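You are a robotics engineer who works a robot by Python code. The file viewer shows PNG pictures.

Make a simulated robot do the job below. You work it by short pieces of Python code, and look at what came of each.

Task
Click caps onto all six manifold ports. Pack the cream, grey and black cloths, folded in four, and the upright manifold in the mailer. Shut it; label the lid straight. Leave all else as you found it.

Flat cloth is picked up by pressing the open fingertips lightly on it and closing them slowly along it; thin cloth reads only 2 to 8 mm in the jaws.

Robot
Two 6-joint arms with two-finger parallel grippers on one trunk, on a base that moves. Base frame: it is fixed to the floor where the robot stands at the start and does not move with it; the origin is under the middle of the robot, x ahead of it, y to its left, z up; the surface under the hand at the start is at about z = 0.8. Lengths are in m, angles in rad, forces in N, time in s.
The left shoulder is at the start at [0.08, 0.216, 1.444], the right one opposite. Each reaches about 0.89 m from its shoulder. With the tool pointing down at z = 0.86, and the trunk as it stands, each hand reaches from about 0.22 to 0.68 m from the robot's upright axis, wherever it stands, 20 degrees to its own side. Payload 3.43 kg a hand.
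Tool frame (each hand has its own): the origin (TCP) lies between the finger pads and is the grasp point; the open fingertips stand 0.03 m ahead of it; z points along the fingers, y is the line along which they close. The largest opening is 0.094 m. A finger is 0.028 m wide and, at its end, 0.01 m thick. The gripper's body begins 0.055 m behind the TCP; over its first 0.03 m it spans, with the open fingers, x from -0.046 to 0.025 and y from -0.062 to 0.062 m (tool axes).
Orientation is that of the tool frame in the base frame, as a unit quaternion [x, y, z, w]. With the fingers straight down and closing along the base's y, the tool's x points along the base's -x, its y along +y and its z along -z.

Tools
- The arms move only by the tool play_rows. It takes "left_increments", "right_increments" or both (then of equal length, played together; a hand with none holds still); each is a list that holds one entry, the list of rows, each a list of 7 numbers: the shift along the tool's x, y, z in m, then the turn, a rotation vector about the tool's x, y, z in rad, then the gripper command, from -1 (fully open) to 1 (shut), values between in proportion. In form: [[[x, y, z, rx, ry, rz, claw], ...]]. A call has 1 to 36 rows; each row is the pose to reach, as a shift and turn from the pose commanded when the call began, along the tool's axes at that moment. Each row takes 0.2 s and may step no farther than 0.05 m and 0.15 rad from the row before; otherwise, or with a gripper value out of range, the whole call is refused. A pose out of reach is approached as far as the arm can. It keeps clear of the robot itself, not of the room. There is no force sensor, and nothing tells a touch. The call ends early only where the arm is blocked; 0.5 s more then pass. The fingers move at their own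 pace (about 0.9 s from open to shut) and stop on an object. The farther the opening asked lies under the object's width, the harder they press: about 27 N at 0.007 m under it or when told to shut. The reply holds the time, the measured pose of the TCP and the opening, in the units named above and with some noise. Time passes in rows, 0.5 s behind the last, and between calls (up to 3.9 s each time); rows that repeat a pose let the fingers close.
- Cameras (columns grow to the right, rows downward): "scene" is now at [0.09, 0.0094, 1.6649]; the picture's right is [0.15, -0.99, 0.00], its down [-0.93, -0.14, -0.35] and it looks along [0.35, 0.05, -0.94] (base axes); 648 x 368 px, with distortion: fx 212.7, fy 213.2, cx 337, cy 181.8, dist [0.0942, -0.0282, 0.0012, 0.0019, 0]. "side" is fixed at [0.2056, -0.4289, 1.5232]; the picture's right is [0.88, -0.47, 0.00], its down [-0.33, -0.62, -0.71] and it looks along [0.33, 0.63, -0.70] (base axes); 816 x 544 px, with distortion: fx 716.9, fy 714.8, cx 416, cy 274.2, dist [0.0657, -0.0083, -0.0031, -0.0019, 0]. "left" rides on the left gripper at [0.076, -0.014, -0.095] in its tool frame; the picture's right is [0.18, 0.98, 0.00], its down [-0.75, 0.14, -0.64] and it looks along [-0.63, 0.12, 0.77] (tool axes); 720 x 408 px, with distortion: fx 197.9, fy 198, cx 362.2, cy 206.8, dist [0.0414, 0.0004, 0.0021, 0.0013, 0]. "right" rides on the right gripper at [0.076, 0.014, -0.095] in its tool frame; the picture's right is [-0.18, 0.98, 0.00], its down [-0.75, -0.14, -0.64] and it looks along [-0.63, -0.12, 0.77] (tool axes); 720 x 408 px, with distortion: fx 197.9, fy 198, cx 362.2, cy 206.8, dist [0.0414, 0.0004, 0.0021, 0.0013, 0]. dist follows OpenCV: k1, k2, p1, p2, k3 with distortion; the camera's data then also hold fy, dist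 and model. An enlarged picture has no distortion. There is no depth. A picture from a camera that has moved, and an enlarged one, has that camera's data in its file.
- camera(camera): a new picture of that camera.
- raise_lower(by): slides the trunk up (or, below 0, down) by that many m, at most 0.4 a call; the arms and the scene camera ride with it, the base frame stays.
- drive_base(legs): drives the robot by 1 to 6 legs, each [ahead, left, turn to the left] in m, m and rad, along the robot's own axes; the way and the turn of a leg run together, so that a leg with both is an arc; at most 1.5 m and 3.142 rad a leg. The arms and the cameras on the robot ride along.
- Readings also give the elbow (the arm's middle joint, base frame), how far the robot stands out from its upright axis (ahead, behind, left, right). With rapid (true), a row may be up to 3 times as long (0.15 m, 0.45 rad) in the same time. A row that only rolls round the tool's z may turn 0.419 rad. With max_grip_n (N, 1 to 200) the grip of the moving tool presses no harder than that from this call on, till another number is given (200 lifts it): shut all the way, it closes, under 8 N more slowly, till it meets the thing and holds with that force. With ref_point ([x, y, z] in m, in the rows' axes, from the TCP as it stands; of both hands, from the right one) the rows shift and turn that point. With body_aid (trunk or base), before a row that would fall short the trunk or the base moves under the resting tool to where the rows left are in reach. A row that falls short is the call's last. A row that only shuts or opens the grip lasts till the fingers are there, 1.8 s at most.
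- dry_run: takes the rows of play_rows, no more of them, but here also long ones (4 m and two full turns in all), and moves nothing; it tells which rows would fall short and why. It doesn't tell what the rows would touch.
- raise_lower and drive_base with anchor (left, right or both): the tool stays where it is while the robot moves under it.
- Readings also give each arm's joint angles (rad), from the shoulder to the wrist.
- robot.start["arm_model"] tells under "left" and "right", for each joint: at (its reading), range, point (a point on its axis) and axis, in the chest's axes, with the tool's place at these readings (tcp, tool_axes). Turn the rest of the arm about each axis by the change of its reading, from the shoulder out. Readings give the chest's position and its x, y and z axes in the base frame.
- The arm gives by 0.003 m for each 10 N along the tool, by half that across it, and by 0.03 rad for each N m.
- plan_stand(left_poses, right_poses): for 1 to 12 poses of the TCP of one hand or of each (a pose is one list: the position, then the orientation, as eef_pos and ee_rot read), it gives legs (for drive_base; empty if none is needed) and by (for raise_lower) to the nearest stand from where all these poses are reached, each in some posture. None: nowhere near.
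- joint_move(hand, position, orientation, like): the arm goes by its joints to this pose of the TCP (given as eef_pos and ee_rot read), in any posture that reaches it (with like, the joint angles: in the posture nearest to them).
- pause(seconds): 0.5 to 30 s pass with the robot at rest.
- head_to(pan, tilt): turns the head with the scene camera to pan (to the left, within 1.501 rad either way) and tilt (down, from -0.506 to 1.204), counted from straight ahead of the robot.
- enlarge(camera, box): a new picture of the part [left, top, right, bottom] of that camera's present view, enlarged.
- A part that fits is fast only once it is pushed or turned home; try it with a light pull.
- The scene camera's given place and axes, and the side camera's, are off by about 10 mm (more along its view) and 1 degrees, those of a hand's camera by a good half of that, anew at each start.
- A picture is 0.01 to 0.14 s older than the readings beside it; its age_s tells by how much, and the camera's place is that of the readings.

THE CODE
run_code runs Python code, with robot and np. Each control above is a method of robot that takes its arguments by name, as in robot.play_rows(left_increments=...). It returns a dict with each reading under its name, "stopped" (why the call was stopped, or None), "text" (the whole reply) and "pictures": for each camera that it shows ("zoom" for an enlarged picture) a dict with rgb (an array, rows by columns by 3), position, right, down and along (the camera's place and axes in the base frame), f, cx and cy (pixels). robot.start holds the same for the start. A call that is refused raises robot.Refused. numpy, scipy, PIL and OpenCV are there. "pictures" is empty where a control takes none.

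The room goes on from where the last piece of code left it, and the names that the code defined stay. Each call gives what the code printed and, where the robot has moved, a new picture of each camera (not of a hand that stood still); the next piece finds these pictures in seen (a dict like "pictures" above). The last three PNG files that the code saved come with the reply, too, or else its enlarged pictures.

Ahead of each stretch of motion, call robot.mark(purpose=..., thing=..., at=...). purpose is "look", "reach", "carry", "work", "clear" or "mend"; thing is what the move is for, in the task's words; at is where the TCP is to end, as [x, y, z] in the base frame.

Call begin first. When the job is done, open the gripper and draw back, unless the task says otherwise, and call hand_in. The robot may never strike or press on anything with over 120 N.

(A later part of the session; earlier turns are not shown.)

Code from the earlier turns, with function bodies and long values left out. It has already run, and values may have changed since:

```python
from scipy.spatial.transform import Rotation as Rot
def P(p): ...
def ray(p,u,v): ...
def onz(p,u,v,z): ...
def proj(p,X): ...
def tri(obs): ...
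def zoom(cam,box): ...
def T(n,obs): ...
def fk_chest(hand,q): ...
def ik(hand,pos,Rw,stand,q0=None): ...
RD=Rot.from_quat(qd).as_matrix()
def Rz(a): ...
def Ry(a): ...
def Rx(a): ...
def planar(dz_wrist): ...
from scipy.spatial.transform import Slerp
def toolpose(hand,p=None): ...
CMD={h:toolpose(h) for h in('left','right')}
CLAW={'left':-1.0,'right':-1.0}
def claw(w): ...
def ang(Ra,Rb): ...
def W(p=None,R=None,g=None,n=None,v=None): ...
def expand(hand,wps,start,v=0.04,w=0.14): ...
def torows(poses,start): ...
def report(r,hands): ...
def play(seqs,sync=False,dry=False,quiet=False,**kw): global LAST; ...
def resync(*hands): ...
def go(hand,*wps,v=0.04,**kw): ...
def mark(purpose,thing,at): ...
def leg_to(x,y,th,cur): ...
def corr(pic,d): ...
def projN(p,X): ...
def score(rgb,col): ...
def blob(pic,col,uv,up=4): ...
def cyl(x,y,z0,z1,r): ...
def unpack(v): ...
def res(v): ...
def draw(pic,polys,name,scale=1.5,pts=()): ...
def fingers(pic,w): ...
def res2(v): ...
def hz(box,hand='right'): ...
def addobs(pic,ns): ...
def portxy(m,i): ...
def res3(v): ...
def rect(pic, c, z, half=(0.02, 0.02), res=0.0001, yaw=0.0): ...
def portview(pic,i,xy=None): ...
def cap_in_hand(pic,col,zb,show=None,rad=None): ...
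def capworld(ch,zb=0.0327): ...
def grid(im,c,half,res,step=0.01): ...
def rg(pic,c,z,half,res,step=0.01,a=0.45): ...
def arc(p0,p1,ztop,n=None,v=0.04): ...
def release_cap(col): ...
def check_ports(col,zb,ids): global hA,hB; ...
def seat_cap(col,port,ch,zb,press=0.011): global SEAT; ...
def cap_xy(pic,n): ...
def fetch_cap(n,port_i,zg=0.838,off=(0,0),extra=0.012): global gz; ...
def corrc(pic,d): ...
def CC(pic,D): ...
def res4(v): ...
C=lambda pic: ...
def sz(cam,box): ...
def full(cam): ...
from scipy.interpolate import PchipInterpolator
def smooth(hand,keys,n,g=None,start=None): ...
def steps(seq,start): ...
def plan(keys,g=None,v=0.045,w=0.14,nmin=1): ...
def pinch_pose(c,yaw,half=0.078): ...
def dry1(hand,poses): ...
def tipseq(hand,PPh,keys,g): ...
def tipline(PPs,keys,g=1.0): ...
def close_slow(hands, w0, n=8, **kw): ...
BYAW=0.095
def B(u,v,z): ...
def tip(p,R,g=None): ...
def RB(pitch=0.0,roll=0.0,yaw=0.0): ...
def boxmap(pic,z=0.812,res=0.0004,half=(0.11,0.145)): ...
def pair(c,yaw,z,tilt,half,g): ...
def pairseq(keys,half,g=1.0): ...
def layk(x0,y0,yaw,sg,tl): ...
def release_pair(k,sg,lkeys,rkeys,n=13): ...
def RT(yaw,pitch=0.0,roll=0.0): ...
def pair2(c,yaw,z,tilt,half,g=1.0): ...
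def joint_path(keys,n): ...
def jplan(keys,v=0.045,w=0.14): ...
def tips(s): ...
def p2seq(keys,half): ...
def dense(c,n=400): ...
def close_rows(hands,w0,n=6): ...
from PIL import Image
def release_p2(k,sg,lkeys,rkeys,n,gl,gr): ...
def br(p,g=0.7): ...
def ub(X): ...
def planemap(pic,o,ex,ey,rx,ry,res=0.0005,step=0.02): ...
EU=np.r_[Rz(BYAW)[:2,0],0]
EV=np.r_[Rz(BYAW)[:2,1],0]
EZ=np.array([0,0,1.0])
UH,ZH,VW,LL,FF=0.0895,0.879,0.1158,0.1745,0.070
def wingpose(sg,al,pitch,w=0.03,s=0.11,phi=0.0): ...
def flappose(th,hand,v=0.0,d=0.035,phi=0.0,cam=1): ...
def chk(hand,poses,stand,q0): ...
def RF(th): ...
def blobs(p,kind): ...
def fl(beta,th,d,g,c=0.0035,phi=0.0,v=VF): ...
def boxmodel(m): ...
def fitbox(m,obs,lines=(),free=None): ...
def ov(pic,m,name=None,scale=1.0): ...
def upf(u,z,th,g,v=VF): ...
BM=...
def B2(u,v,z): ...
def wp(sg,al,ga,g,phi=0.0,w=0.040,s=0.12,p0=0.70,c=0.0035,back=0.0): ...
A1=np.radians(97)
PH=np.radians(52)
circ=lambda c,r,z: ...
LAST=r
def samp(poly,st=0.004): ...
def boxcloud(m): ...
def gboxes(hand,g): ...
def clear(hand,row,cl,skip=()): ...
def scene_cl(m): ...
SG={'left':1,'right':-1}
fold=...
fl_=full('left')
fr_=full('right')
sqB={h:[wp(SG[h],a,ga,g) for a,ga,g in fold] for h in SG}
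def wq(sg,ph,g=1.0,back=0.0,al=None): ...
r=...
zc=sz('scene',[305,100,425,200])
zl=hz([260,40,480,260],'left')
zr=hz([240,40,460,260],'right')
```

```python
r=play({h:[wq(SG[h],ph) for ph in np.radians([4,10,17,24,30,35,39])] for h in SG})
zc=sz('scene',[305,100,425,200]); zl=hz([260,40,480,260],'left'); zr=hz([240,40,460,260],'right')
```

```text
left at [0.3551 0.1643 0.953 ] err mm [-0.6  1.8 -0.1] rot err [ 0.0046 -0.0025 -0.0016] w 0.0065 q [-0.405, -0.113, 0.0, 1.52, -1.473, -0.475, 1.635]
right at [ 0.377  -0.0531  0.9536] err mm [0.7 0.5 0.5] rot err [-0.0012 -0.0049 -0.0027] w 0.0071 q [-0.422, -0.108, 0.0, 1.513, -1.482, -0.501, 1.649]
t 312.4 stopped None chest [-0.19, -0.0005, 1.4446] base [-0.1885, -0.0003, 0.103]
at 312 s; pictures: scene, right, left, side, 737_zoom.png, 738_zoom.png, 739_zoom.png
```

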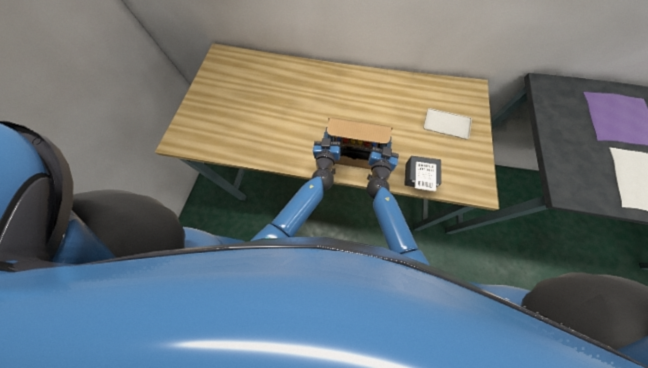

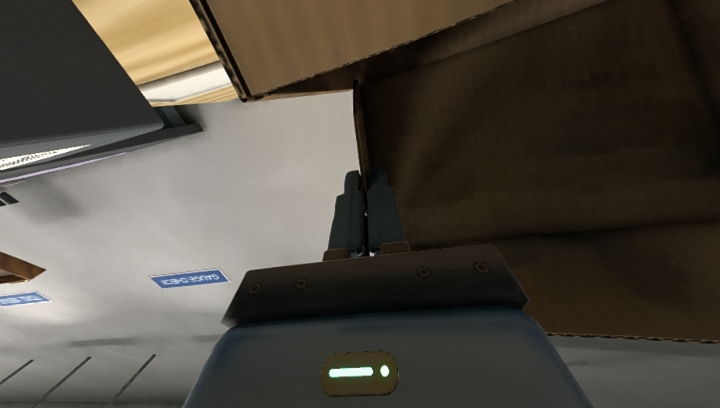

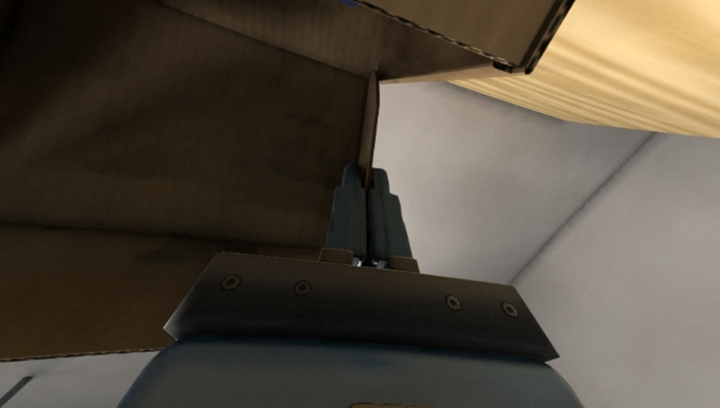

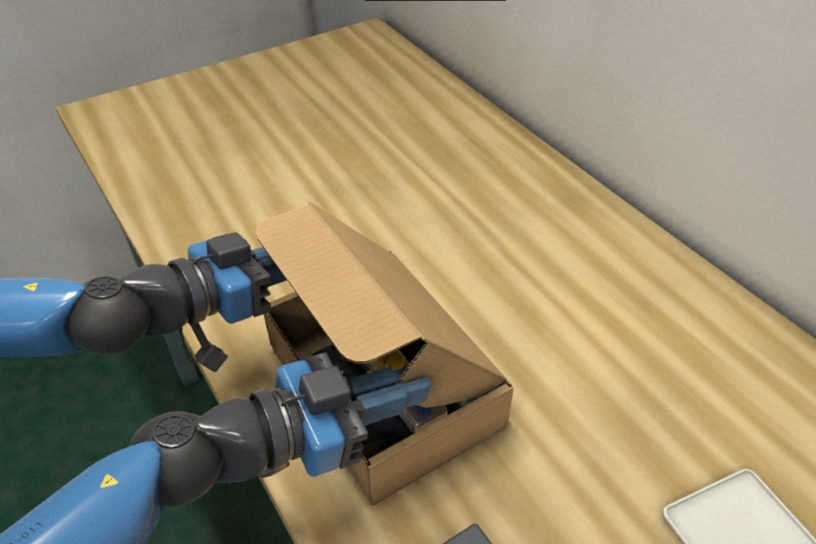

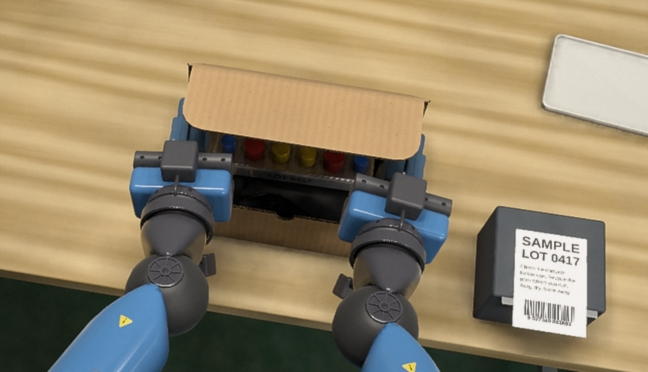

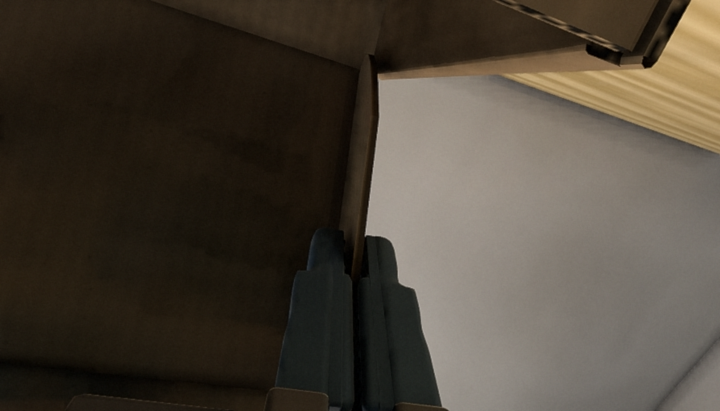

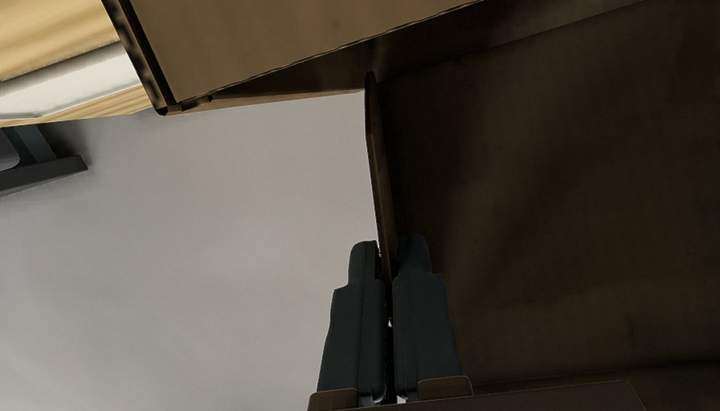

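```python
for ph in np.radians([48,53,55]):
    cl=scene_cl(dict(BM,aL=A1,aR=A1,phi=ph)); cl={k:cl[k] for k in('walls','table','disp')}
    print([clear(h,wq(SG[h],ph,claw(0.007)),cl) for h in SG])
PH=np.radians(53)
r=play({h:[wq(SG[h],ph) for ph in np.radians([44,49,53])] for h in SG})
zc=sz('scene',[305,100,425,200]); zs=sz('side',[220,200,540,520]); zr=hz([240,0,460,220],'right')
```

```text
[(30.0, ('table', 'cam')), (30.2, ('table', 'cam'))]
[(8.0, ('table', 'cam')), (8.0, ('table', 'cam'))]
[(0.3, ('table', 'cam')), (-0.3, ('table', 'cam'))]
left at [0.342  0.1626 0.9169] err mm [ 0.1  1.4 -1.1] rot err [-0.0025  0.0011 -0.0007] w 0.0063 q [-0.431, -0.051, 0.0, 1.164, -2.297, -0.703, 2.505]
right at [ 0.3636 -0.0541  0.9179] err mm [ 1.1  0.8 -0.1] rot err [-0.0008 -0.001  -0.0036] w 0.0069 q [-0.449, -0.045, 0.0, 1.157, -2.271, -0.726, 2.482]
t 313.5 stopped None chest [-0.1893, -0.0004, 1.4445] base [-0.1885, -0.0003, 0.103]
at 313 s; pictures: scene, right, left, side, 744_zoom.png, 745_zoom.png, 746_zoom.png
```

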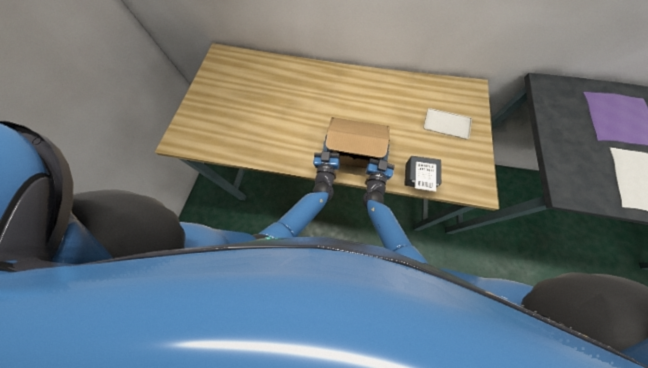

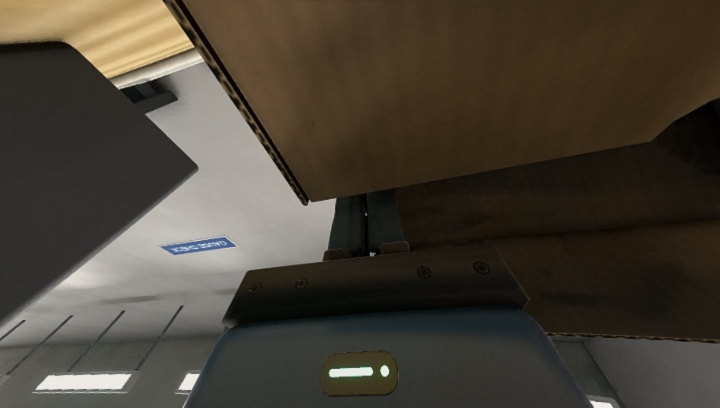

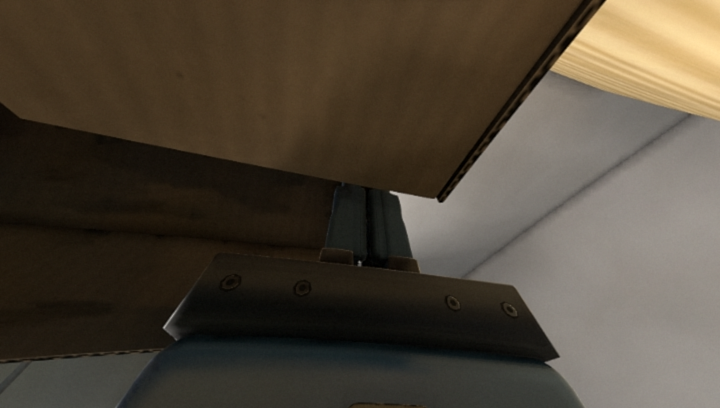

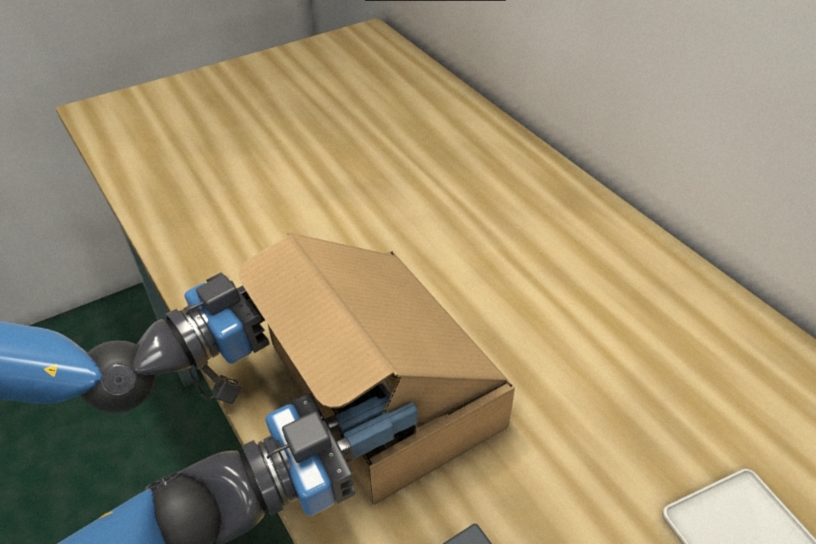

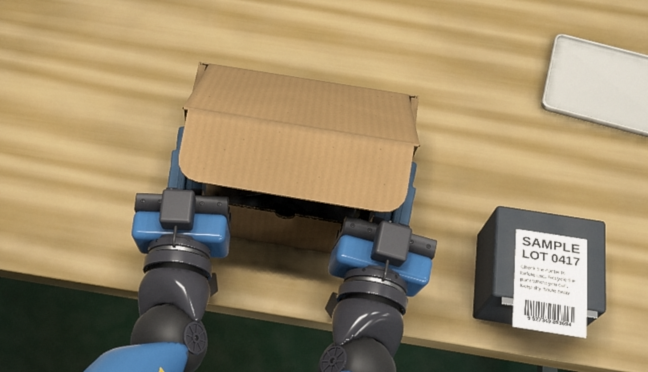

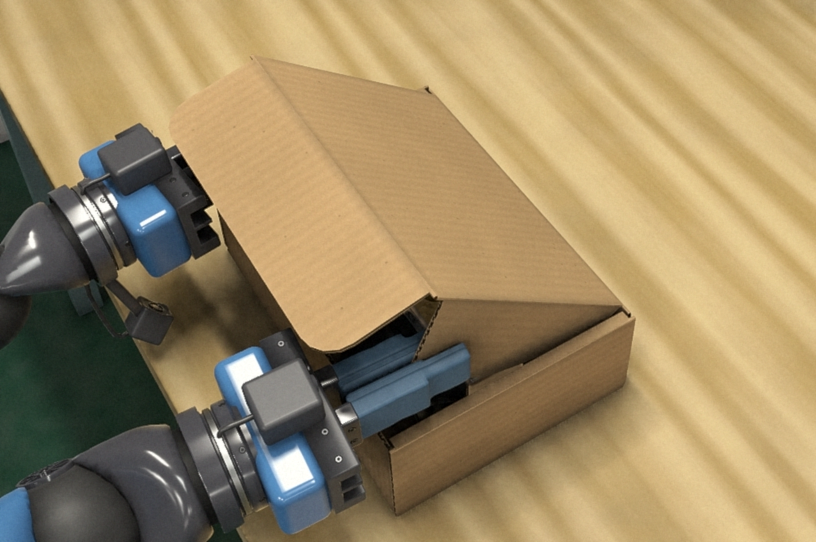

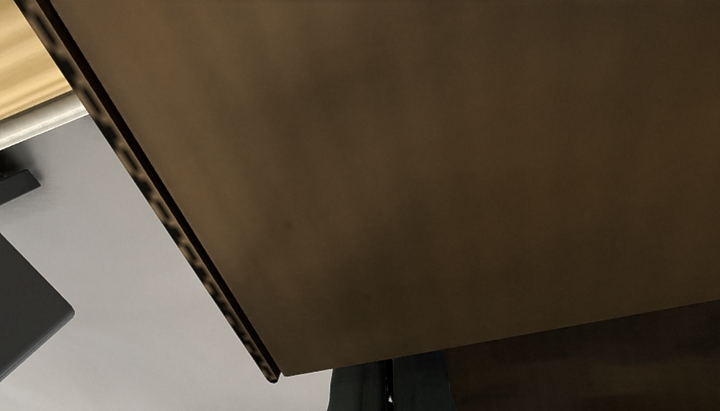

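```python
BM3=fitbox(dict(BM,phi=PH,aL=1.6,aR=1.6),[(zs,'lidL',254,58),(zs,'lidR',435,298),(zs,'BR',634,318),(zs,'FR',391,448),(zs,'FRb',397,515),(zc,'lidL',184,108),(zc,'lidR',417,146),(zc,'BL',199,63),(zc,'BR',418,97)],
  [(zs,'flapA','flapB',210,208),(zs,'flapA','flapB',290,325),(zc,'flapA','flapB',230,186),(zc,'flapA','flapB',360,208)],free=['du','dv','dy','phi','beta'])
ov(zs,BM3,'a.png'); ov(zc,BM3,'b.png',1.4)
Image.fromarray(np.vstack([ov(full('left'),BM3,None,1.3),ov(full('right'),BM3,None,1.3)])).save('c.png')
```

```text
{'du': np.float64(0.0079), 'dv': np.float64(-0.0009), 'dy': np.float64(-0.6), 'phi': np.float64(52.9), 'beta': np.float64(49.6), 'aL': np.float64(91.7), 'aR': np.float64(91.7)} rms mm 1.11
at 313 s; pictures: a.png, b.png, c.png
```

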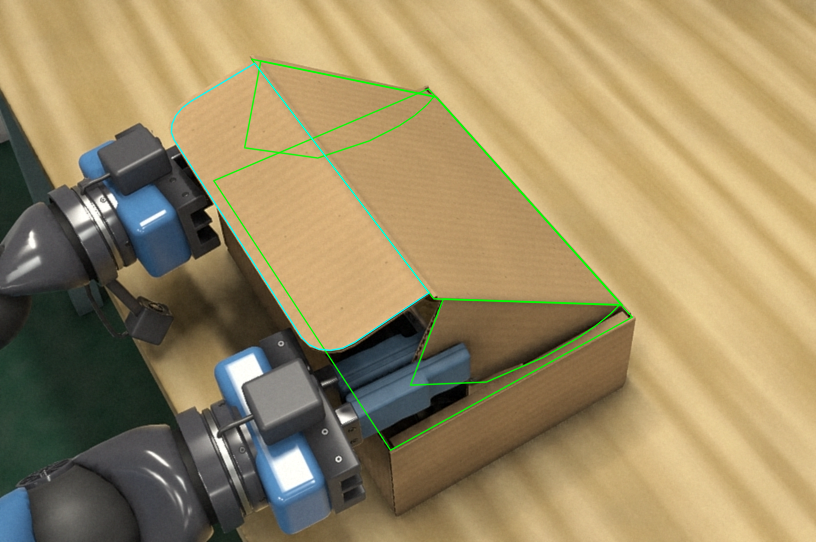

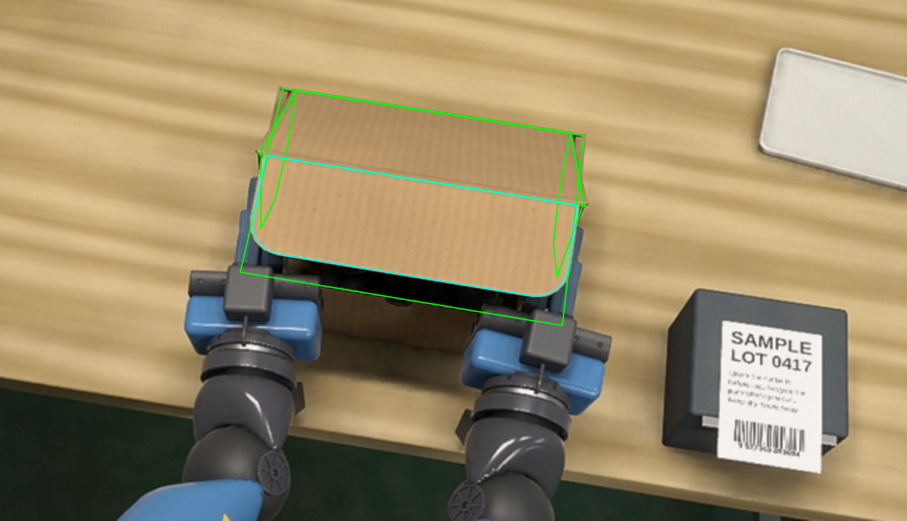

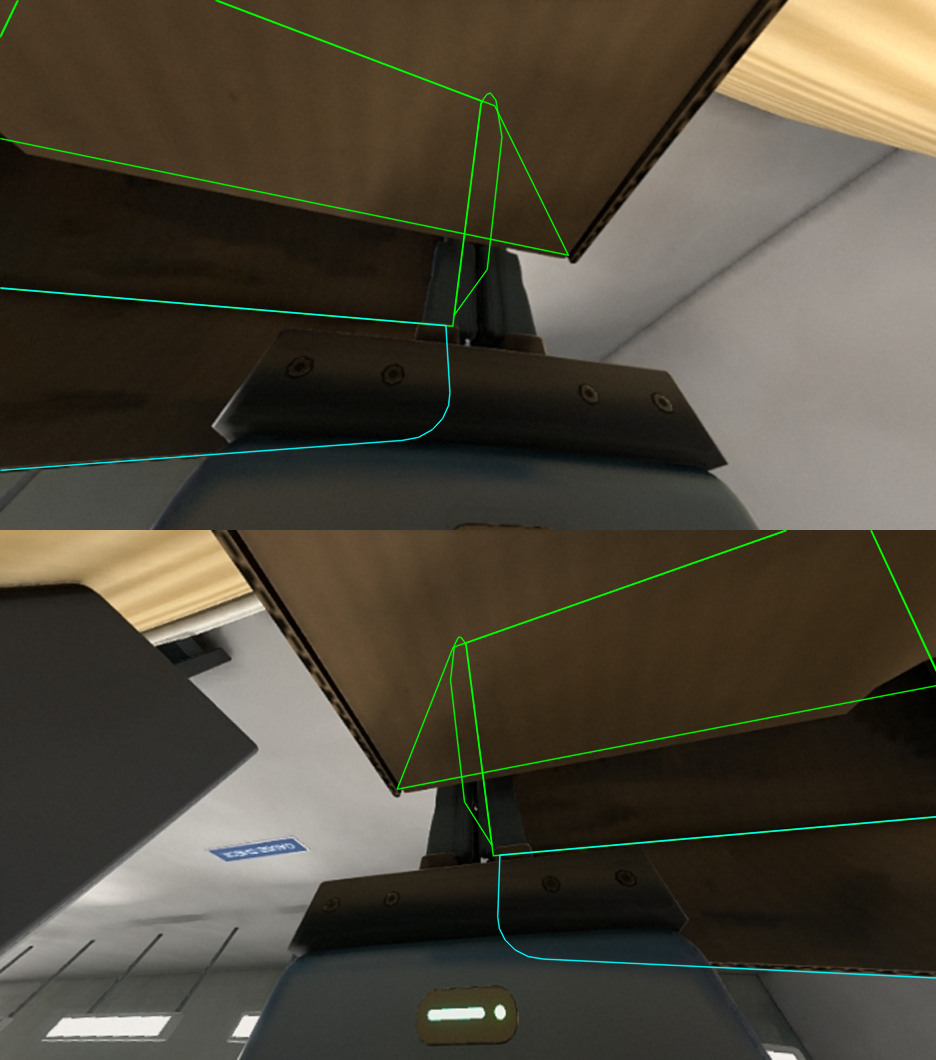

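```python
BM=dict(BM3); DU,DV=BM['du'],BM['dv']; DY=BM['dy']
def B3(u,v,z): return B(DU,DV,0)+Rz(BYAW+DY)@[u,v,z]
def RL(th,yaw=-np.pi/2): return Rz(BYAW+DY)@Ry(-th)@Rz(yaw)@RD
def vb(phd,bd,a=0.035,b_=0.052,thmin=0.10,gmax=0.078,off=0.0,v=0.0,t=0.002):
    ph,th=np.radians(phd),np.radians(phd+bd); cr=np.array([UH-LL*np.sin(ph),ZH+LL*np.cos(ph)])
    A=cr+a*np.array([np.sin(ph),-np.cos(ph)])+t*np.array([np.cos(ph),np.sin(ph)]); Bp=cr+b_*np.array([-np.sin(th),np.cos(th)])+t*np.array([np.cos(th),np.sin(th)])
    d=A-Bp; ang_=np.arctan2(d[1],d[0]); g=np.linalg.norm(d)
    if ang_<thmin: ang_=thmin; g=min(g,gmax)
    P=Bp+np.array([np.cos(ang_),np.sin(ang_)])*g/2+off*np.array([-np.sin(ang_),np.cos(ang_)])
    return tip(B3(P[0],v,P[1]),RL(ang_),claw(g))
tk=[(53,58),(53.5,68),(54.5,78),(56,87),(58,95),(60,102),(62.5,107.5),(65,110.5),(67.5,110.5),(70,108.5)]
for k in [(53,50)]+tk:
    r_=vb(*k); print(k,ub(tips(r_)),round(np.arccos(-r_[1][2,2]),2),round((1-r_[2])/2*0.094,4),clear('left',r_,scene_cl(dict(BM,phi=np.radians(k[0]),beta=np.radians(k[1])))))
v0=vb(53,50,off=0.001)
R0=CMD['left'][1]; Rm=lambda f: Slerp([0,1],Rot.from_matrix(np.array([R0,RL(0.3)])))(f).as_matrix()
t0=tips(CMD['left']); print(ub(t0))
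out=[(CMD['left'][0],R0,claw(0.02))]+[tip(t0-d*EU+dz*EZ,R0,claw(0.02)) for d,dz in((0.015,0.001),(0.045,0.004))]
CLAW['left']=claw(0.02)
tr=smooth('left',[tip(t0-0.08*EU+0.012*EZ+0.004*EV,Rm(0.05)),tip(B3(-0.135,0.11,0.965),Rm(0.25)),tip(B3(-0.125,0.07,1.01),Rm(0.58)),tip(B3(-0.08,0.02,1.012),Rm(0.95)),vb(53,50,thmin=0.2,off=0.016)[:2],v0[:2]],21,v0[2],out[-1][:2]); CLAW['left']=1.0
sqL=out+tr; print(steps(sqL,CMD['left']))
print([clear('left',r_,scene_cl(BM)) for r_ in sqL])
rr=play({'left':sqL+[vb(*k) for k in tk]},dry=True)
```

```text
(53, 50) [-0.0543 -0.0002  0.9782] 0.1 0.078 (2.0, ('flap', 'f-'))
(53, 58) [-0.0525 -0.0002  0.9711] 0.1 0.078 (2.0, ('flap', 'f-'))
(53.5, 68) [-0.051  -0.0002  0.9611] 0.1 0.075 (2.0, ('flap', 'f-'))
(54.5, 78) [-0.0497 -0.0003  0.9542] 0.21 0.0709 (2.0, ('flap', 'f-'))
(56, 87) [-0.0487 -0.0003  0.9475] 0.34 0.0669 (2.0, ('flap', 'f-'))
(58, 95) [-0.0479 -0.0003  0.9403] 0.47 0.063 (2.0, ('flap', 'f-'))
(60, 102) [-0.0471 -0.0003  0.9339] 0.59 0.0593 (2.0, ('flap', 'f-'))
(62.5, 107.5) [-0.0469 -0.0003  0.927 ] 0.7 0.0564 (2.0, ('flap', 'f-'))
(65, 110.5) [-0.0475 -0.0003  0.9204] 0.79 0.0547 (2.2, ('lid', 'f+'))
(67.5, 110.5) [-0.0492 -0.0003  0.9141] 0.83 0.0547 (2.2, ('lid', 'f+'))
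(70, 108.5) [-0.0515 -0.0002  0.9077] 0.85 0.0558 (2.2, ('walls', 'f-'))
[-0.0256  0.1099  0.9195]
(np.float64(0.03014962686336265), 0.11308512932645207)
[(3.2, ('wL', 'f+u')), (4.2, ('wL', 'f+')), (14.3, ('wL', 'f+')), (25.8, ('flap', 'f-')), (18.7, ('flap', 'f-')), (14.9, ('flap', 'f-')), (15.6, ('flap', 'f-')), (18.5, ('flap', 'f-')), (21.4, ('flap', 'f-')), (24.3, ('flap', 'f-')), (27.1, ('flap', 'f-')), (29.8, ('flap', 'f-')), (32.3, ('flap', 'f-')), (33.8, ('flap', 'f-')), (33.8, ('flap', 'f-')), (32.6, ('flap', 'f-')), (30.9, ('flap', 'f-')), (29.1, ('flap', 'f-')), (27.8, ('flap', 'f-')), (27.0, ('flap', 'f-')), (26.8, ('flap', 'f-')), (21.4, ('flap', 'f-')), (11.4, ('flap', 'f-')), (2.5, ('flap', 'f-'))]
dry 34 every row is in reach
at 313 s; pictures: scene, side
```

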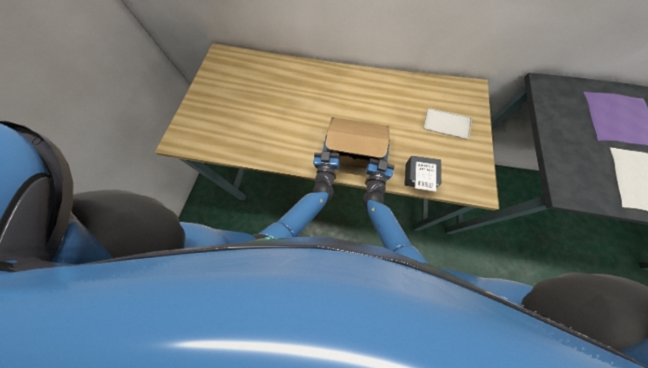

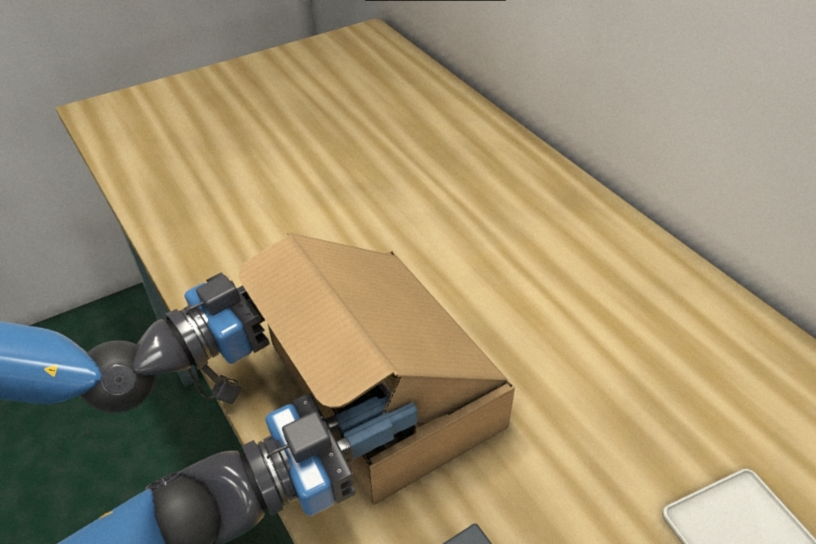

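```python
mark('reach','mailer lid',v0[0])
r=play({'left':list(sqL)},max_grip_n=200)
zc=sz('scene',[305,100,425,200]); zs=sz('side',[220,200,540,520])
```

```text
left at [0.3504 0.0544 1.0081] err mm [ 0.1  0.7 -0.9] rot err [ 0.0011  0.0044 -0.0007] w 0.0777 q [-0.449, 0.424, 0.0, 1.524, -0.044, -1.862, -1.15]
t 319.4 stopped None chest [-0.1892, -0.0005, 1.4445] base [-0.1885, -0.0004, 0.103]
at 319 s; pictures: scene, left, side, 754_zoom.png, 755_zoom.png
```

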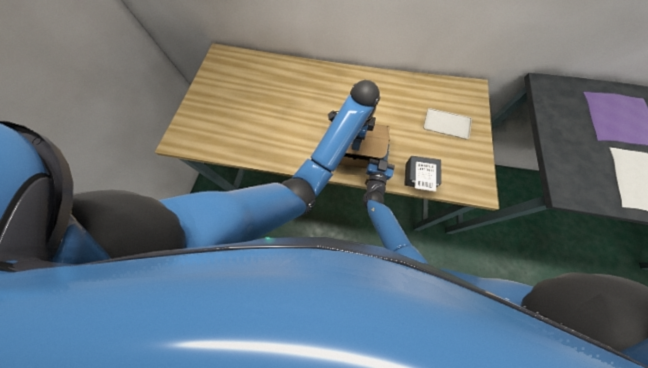

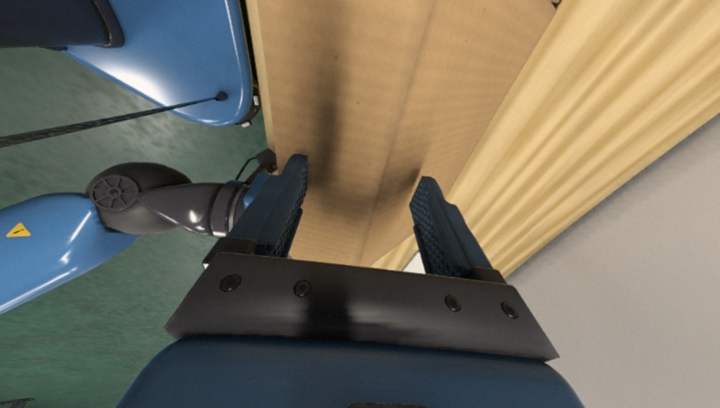

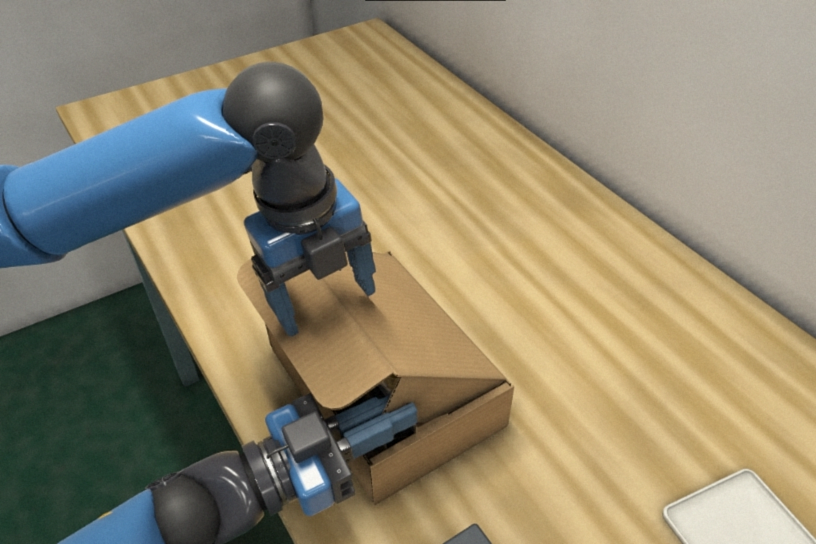

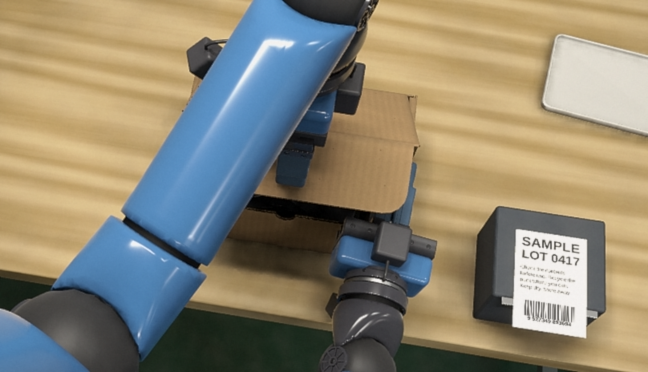

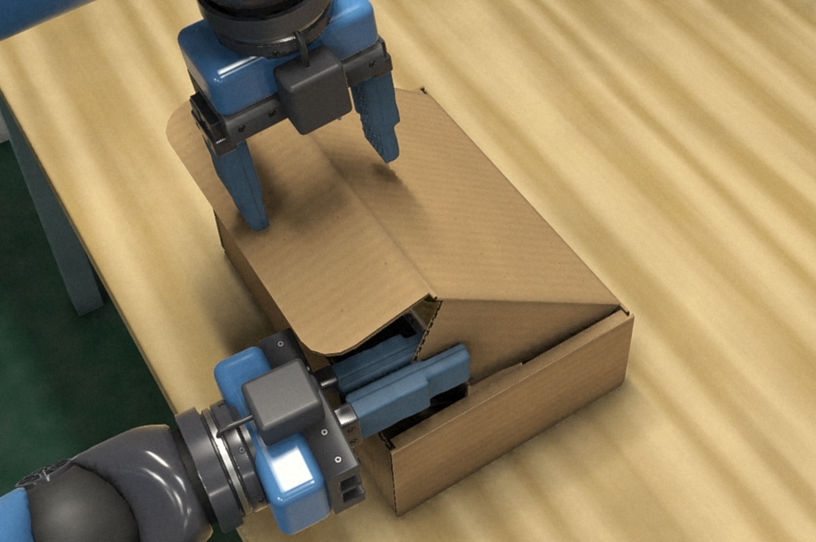

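```python
LV=-0.2892; LZ=0.8748
def RLab(th=np.pi/2,cam=1): return Rz(BYAW)@Ry(-th)@Rz(cam*np.pi/2)@RD
st=(*LAST['chest position'][:2],0.098,1.4445)
for cam in (1,-1):
    ps=[CMD['right'],tip(B(-0.13,-0.15,0.92),Rot.from_matrix(np.array([CMD['right'][1],RLab(cam=cam)])).mean().as_matrix()),tip(B(-0.19,LV,LZ),RLab(cam=cam)),tip(B(-0.15,LV,LZ),RLab(cam=cam)),tip(B(-0.21,LV,0.92),RLab(1.45,cam)),tip(B(-0.10,-0.12,0.93),RLab(1.4,cam)),tip(B(-0.035,0,0.9),RLab(1.4,cam))]
    for q,e,pts in chk('right',ps,st,LAST['right_joint angles']): print(cam,round(e,3),np.round(q,2),ub(pts[3]),ub(pts[5]))
R0=CMD['right'][1]; t0=tips(CMD['right']); Rm=lambda f: Slerp([0,1],Rot.from_matrix(np.array([R0,RLab()])))(f).as_matrix()
out=[(CMD['right'][0],R0,claw(0.02))]+[tip(t0-d*EU+dz*EZ,R0,claw(0.02)) for d,dz in((0.015,0.001),(0.045,0.004))]
CLAW['right']=claw(0.02)
tr=smooth('right',[tip(t0-0.085*EU+0.008*EZ-0.005*EV,Rm(0.04)),tip(B(-0.16,-0.155,0.92),Rm(0.35)),tip(B(-0.195,-0.235,0.895),Rm(0.8)),tip(B(-0.192,LV,LZ),RLab())],15,claw(0.025),out[-1][:2]); CLAW['right']=1.0
sqR=out+tr; print(steps(sqR,CMD['right']))
print([clear('right',r_,scene_cl(BM)) for r_ in sqR])
rr=play({'right':list(sqR)},dry=True)
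```

```text
1 0.0 [-0.45 -0.05  0.    1.16 -2.27 -0.72  2.48] [-0.5017 -0.2101  1.0809] [-0.2596 -0.0934  0.9076]
1 0.0 [-0.45 -0.35  0.    1.44 -2.35 -0.71  1.72] [-0.6011 -0.2584  1.092 ] [-0.3647 -0.1433  0.9099]
1 0.048 [ 0.04 -0.47  0.    1.38 -2.86 -0.65  1.35] [-0.6487 -0.2142  1.1042] [-0.4192 -0.2219  0.8816]
1 0.047 [ 0.05 -0.38  0.    1.35 -2.86 -0.59  1.34] [-0.6194 -0.2138  1.0944] [-0.379  -0.2251  0.8839]
1 0.045 [ 0.1  -0.63  0.    1.74 -2.86 -0.33  1.29] [-0.702  -0.2012  1.13  ] [-0.4359 -0.2265  0.9545]
1 0.0 [-0.48 -0.34  0.    1.64 -1.72 -0.48  0.26] [-0.5939 -0.2578  1.0903] [-0.3316 -0.12    0.9699]
1 0.0 [-0.71  0.03  0.    1.19 -1.72 -0.71  0.34] [-0.4826 -0.1869  1.0836] [-0.2666  0.      0.9399]
-1 0.0 [-0.45 -0.05  0.    1.16 -2.27 -0.72  2.48] [-0.5017 -0.2101  1.0809] [-0.2596 -0.0934  0.9076]
-1 0.013 [-0.53 -0.37  0.    1.52 -2.05 -0.71  3.  ] [-0.6024 -0.2675  1.0934] [-0.3649 -0.1278  0.931 ]
-1 0.0 [ 0.65 -0.41  0.    1.33 -0.89  0.88  2.23] [-0.6083 -0.1515  1.0979] [-0.425  -0.2892  0.8749]
-1 0.0 [ 0.49 -0.34  0.    1.28 -0.73  0.77  2.15] [-0.5941 -0.179   1.0904] [-0.385  -0.2892  0.8749]
-1 0.0 [ 0.75 -0.57  0.    1.69 -1.27  0.79  2.62] [-0.6406 -0.1054  1.1204] [-0.4433 -0.2892  0.9484]
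-1 0.021 [-0.45 -0.35  0.    1.73 -1.35 -0.43  3.  ] [-0.5993 -0.2574  1.0914] [-0.3249 -0.1242  0.9954]
-1 0.034 [-0.68 -0.02  0.    1.39 -1.31 -0.64  3.  ] [-0.4949 -0.1989  1.0817] [-0.2584 -0.0083  0.9819]
(np.float64(0.03014962686336265), 0.12406344966351346)
[(4.6, ('wR', 'f-')), (5.6, ('wR', 'f-')), (12.9, ('wR', 'f-')), (27.9, ('flap', 'f+')), (31.1, ('flap', 'f+')), (43.0, ('flap', 'f+')), (55.7, ('flap', 'f+')), (68.4, ('flap', 'f+')), (75.5, ('disp', 'f-')), (70.1, ('label', 'f-')), (62.1, ('label', 'f-')), (53.3, ('label', 'f-')), (42.9, ('label', 'f+')), (31.7, ('label', 'f+')), (26.4, ('label', 'f+')), (26.2, ('label', 'f+')), (25.7, ('label', 'f+')), (26.3, ('label', 'f+'))]
dry 18 right hand would fall short: row 14, 15, 16, 17, 18 (row 14: joint 4 at its end (1 is at the shoulder); short by 0.018 m and 0.122 rad; no clear posture reaches the last pose from here; it does with the base 0.1 m ahead and 0.0 to the left; it does with the tool turned by [0.017, -0.262, 0.0] rad about the base axes; with body_aid the robot looks for a place from which the rows are in reach)
at 319 s; pictures: scene, side
```

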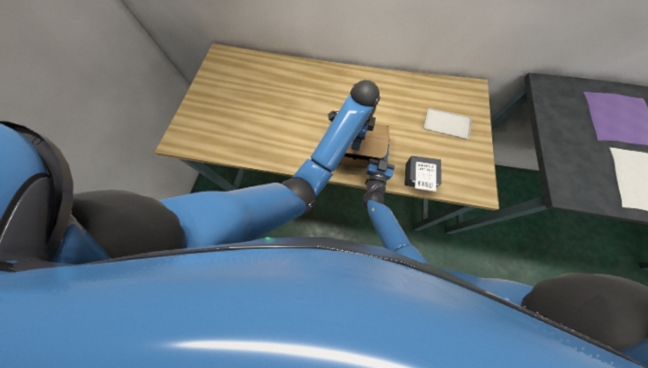

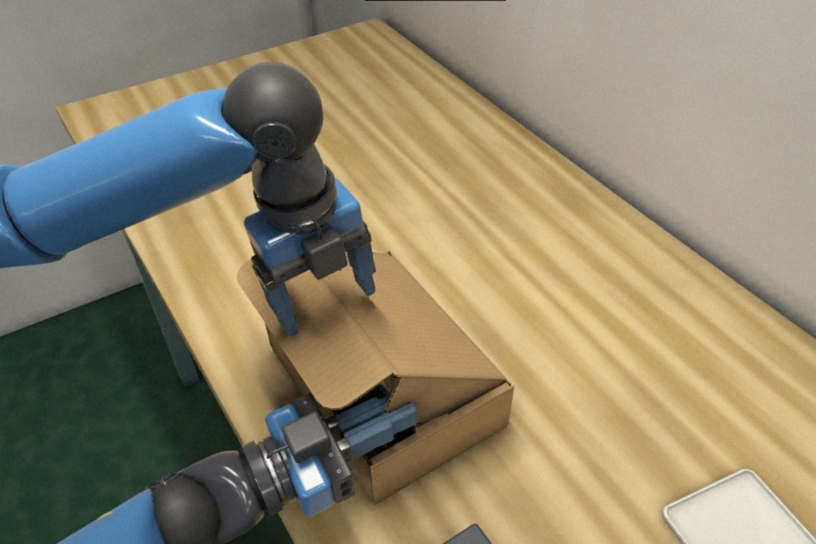

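```python
def fkw(hand,q,stand):
    bx,by,th,cz=stand; Rb=Rz(th); p,R,_=fk_chest(hand,np.array(q,float)); return Rb@p+[bx,by,cz],Rb@R
st=(*LAST['chest position'][:2],0.098,1.4445)
pf,Rf=fkw('right',LAST['right_joint angles'],st); print('fk err',pf-CMD['right'][0],Rot.from_matrix(Rf@CMD['right'][1].T).as_rotvec())
R0=CMD['right'][1]; t0=tips(CMD['right'])
out=[(CMD['right'][0],R0,claw(0.02))]+[tip(t0-d*EU+dz*EZ,R0,claw(0.02)) for d,dz in((0.015,0.001),(0.045,0.004))]
pa=out[-1]; pc=tip(B(-0.192,LV,LZ),RLab(cam=-1))
qa=ik('right',pa[0],pa[1],st,LAST['right_joint angles'])[0]; qc=ik('right',pc[0],pc[1],st,[0.65,-0.41,0,1.33,-0.89,0.88,2.23])[0]
pb=tip(t0-0.10*EU+0.016*EZ-0.012*EV,Rot.from_rotvec(0.1*EV).as_matrix()@R0); qb=ik('right',pb[0],pb[1],st,qa)[0]
qx=np.array([0.0,-0.64,0,1.83,-1.57,0.0,2.05])
print(np.round([qa,qb,qx,qc],2))
ss=np.array([0,0.17,0.58,1.0]); f=PchipInterpolator(ss,np.array([qa,qb,qx,qc]))
n=14; wg=np.ones(n); wg[-1]=0.45; wg[-2]=0.8; uu=np.cumsum(wg)/wg.sum()
Qs=f(uu); print(np.round(Qs[:,5],2))
tr=[(*fkw('right',q,st),claw(0.02)) for q in Qs]; tr[-1]=(*pc,claw(0.02))
sqR=out+tr; print(steps(sqR,CMD['right']))
for r_ in sqR: print(ub(tips(r_)),clear('right',r_,scene_cl(BM)))
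rr=play({'right':list(sqR)},dry=True)
```

```text
fk err [-0.0002  0.0003 -0.0006] [-0.001   0.0001 -0.0022]
[[-0.53 -0.16  0.    1.29 -2.18 -0.77  2.4 ]
 [-0.61 -0.35  0.    1.57 -1.9  -0.74  2.14]
 [ 0.   -0.64  0.    1.83 -1.57  0.    2.05]
 [ 0.66 -0.42  0.    1.33 -0.9   0.89  2.24]]
[-0.76 -0.75 -0.71 -0.6  -0.45 -0.28 -0.11  0.05  0.2   0.35  0.51  0.68
  0.81  0.89]
(np.float64(0.03140217577994024), 0.24171333891338956)
[-0.0256 -0.1119  0.9195] (4.6, ('wR', 'f-'))
[-0.0406 -0.1119  0.9205] (5.6, ('wR', 'f-'))
[-0.0706 -0.1119  0.9235] (12.9, ('wR', 'f-'))
[-0.0983 -0.1104  0.9325] (20.9, ('flap', 'f+'))
[-0.1207 -0.1202  0.9363] (19.8, ('flap', 'f+'))
[-0.139  -0.1388  0.9301] (41.3, ('flap', 'f+'))
[-0.1558 -0.1643  0.9196] (68.5, ('disp', 'f-'))
[-0.1735 -0.1888  0.9084] (49.7, ('label', 'f-'))
[-0.1909 -0.2065  0.899 ] (40.4, ('label', 'f-'))
[-0.2036 -0.2155  0.8933] (42.4, ('label', 'f-'))
[-0.2067 -0.2181  0.8918] (42.3, ('label', 'f-'))
[-0.2072 -0.2192  0.8863] (39.7, ('label', 'f-'))
[-0.2067 -0.2218  0.878 ] (38.1, ('label', 'f-'))
[-0.2037 -0.2294  0.8712] (34.6, ('label', 'f-'))
[-0.1983 -0.2468  0.8689] (27.4, ('label', 'f+'))
[-0.1938 -0.2709  0.8714] (25.2, ('label', 'f+'))
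[-0.192  -0.2892  0.8748] (25.3, ('label', 'f-'))
dry 17 right hand would fall short: row 14, 15, 16, 17 (row 14: the arm would meet the robot's body; short by 0.013 m and 0.227 rad; no clear posture reaches the last pose from here; it does with the base 0.1 m ahead and 0.0 to the left; it does with the tool turned by [0.017, -0.262, 0.0] rad about the base axes; with body_aid the robot looks for a place from which the rows are in reach)
at 319 s; pictures: scene, side
```

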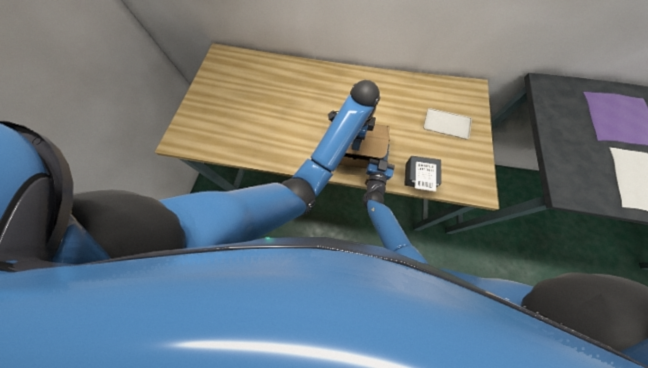

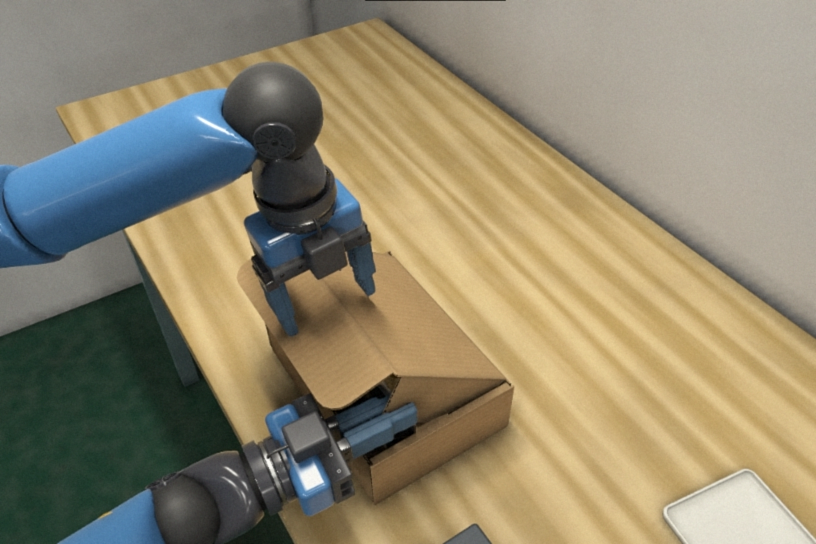

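```python
Rm=lambda f: Slerp([0,1],Rot.from_matrix(np.array([R0,RLab()])))(f).as_matrix()
CLAW['right']=claw(0.02)
tr=smooth('right',[tip(t0-0.085*EU+0.008*EZ-0.003*EV,Rm(0.04)),tip(B(-0.165,-0.128,0.922),Rm(0.4)),tip(B(-0.205,-0.15,0.895),RLab())],14,claw(0.02),out[-1][:2]); CLAW['right']=1.0
sqR=out+tr; print(steps(sqR,CMD['right']))
print([clear('right',r_,scene_cl(BM)) for r_ in sqR])
rr=play({'right':list(sqR)},dry=True)
if 'every row is in reach' in rr['text'] and steps(sqR,CMD['right'])[1]<0.149:
    mark('clear','mailer wing',sqR[-1][0]); play({'right':list(sqR)},max_grip_n=200)
    zc=sz('scene',[305,100,425,200]); zs=sz('side',[220,200,540,520])
```

```text
(np.float64(0.03014962686336265), 0.13363286256202095)
[(4.6, ('wR', 'f-')), (5.6, ('wR', 'f-')), (12.9, ('wR', 'f-')), (27.7, ('flap', 'f+')), (31.8, ('flap', 'f+')), (43.1, ('flap', 'f+')), (53.9, ('flap', 'f+')), (63.1, ('flap', 'f+')), (71.8, ('flap', 'f+')), (79.9, ('flap', 'f-')), (87.2, ('flap', 'f-')), (89.5, ('table', 'f+')), (87.5, ('table', 'f+')), (85.6, ('table', 'f+')), (83.8, ('table', 'f+')), (82.1, ('table', 'f+')), (81.0, ('table', 'f+'))]
dry 17 every row is in reach
right at [ 0.1883 -0.1114  0.8945] err mm [ 0.6  0.8 -0.5] rot err [0.0019 0.0045 0.0014] w 0.0199 q [-0.714, -0.482, 0.0, 1.445, -2.149, -0.897, 0.813]
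t 324.3 stopped None chest [-0.1892, -0.0006, 1.4445] base [-0.1885, -0.0004, 0.103]
at 324 s; pictures: scene, right, side, 764_zoom.png, 765_zoom.png
```

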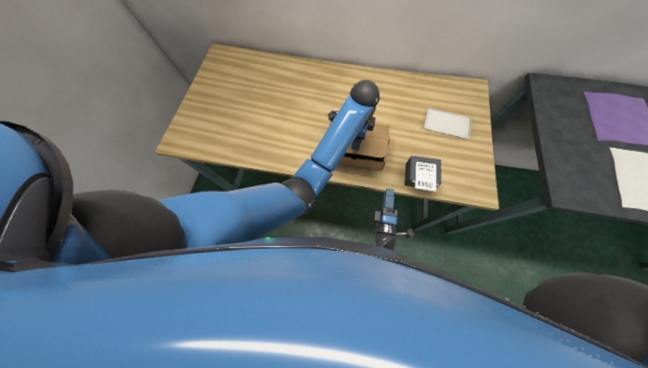

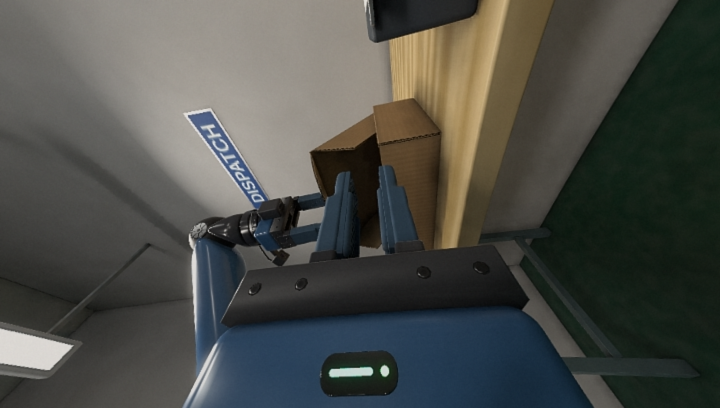

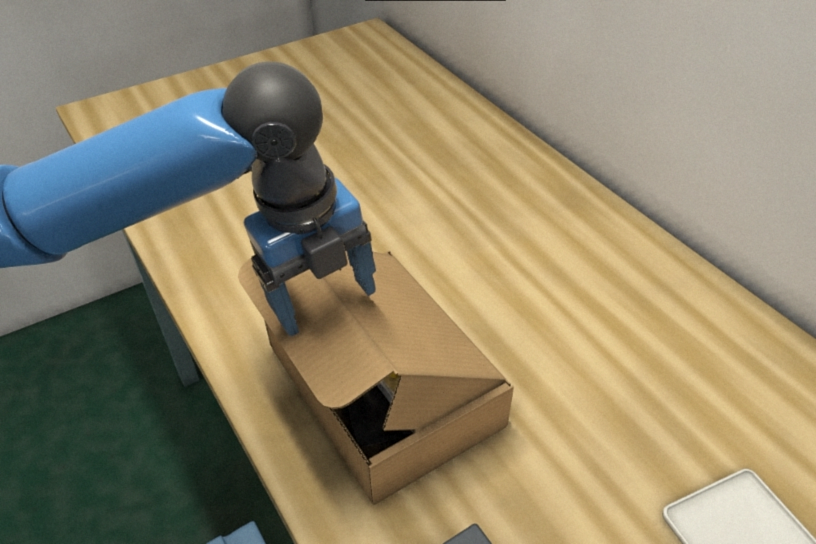

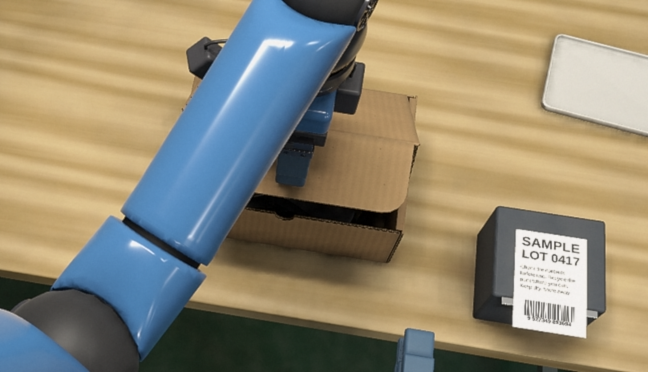

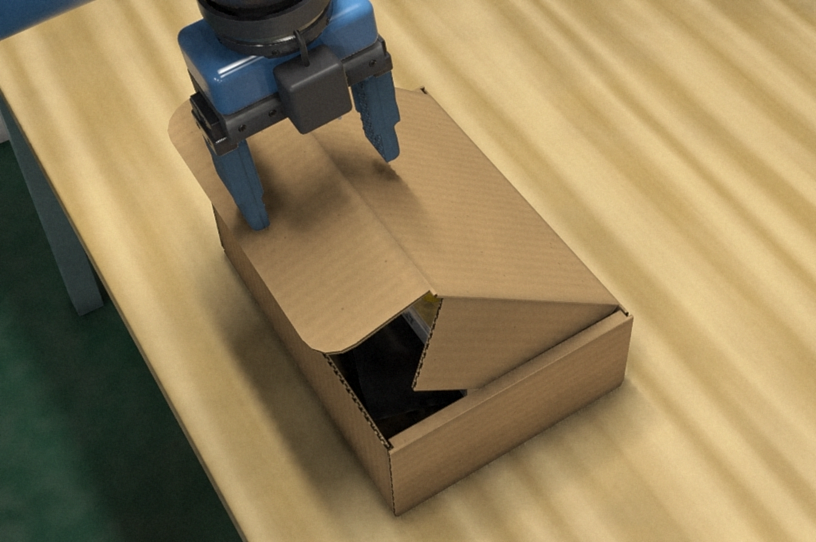

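```python
zr=hz([290,85,470,200])
Image.fromarray(br(zr,0.7)).save('c.png')
BM=fitbox(BM,[(zs,'lidR',436,295),(zs,'BR',633,317),(zs,'FR',391,448),(zs,'FRb',397,515),(zs,'BL',423,88),(zs,'FLb',222,245),(zs,'tipR',414,389),(zc,'lidR',417,144),(zc,'BR',417,97),(zc,'FR',403,233),(zc,'FRb',388,263)],
  [(zs,'flapA','flapB',205,200),(zs,'flapA','flapB',290,326),(zc,'flapA','flapB',270,196),(zc,'flapA','flapB',360,209)],free=['du','dv','dy','phi','beta','aR'])
ov(zs,BM,'a.png'); ov(zr,BM,'b.png',1.4)
```

```text
{'du': np.float64(0.0062), 'dv': np.float64(-0.0003), 'dy': np.float64(0.0), 'phi': np.float64(52.7), 'beta': np.float64(53.3), 'aL': np.float64(91.7), 'aR': np.float64(88.1)} rms mm 1.38
at 324 s; pictures: c.png, a.png, b.png
```

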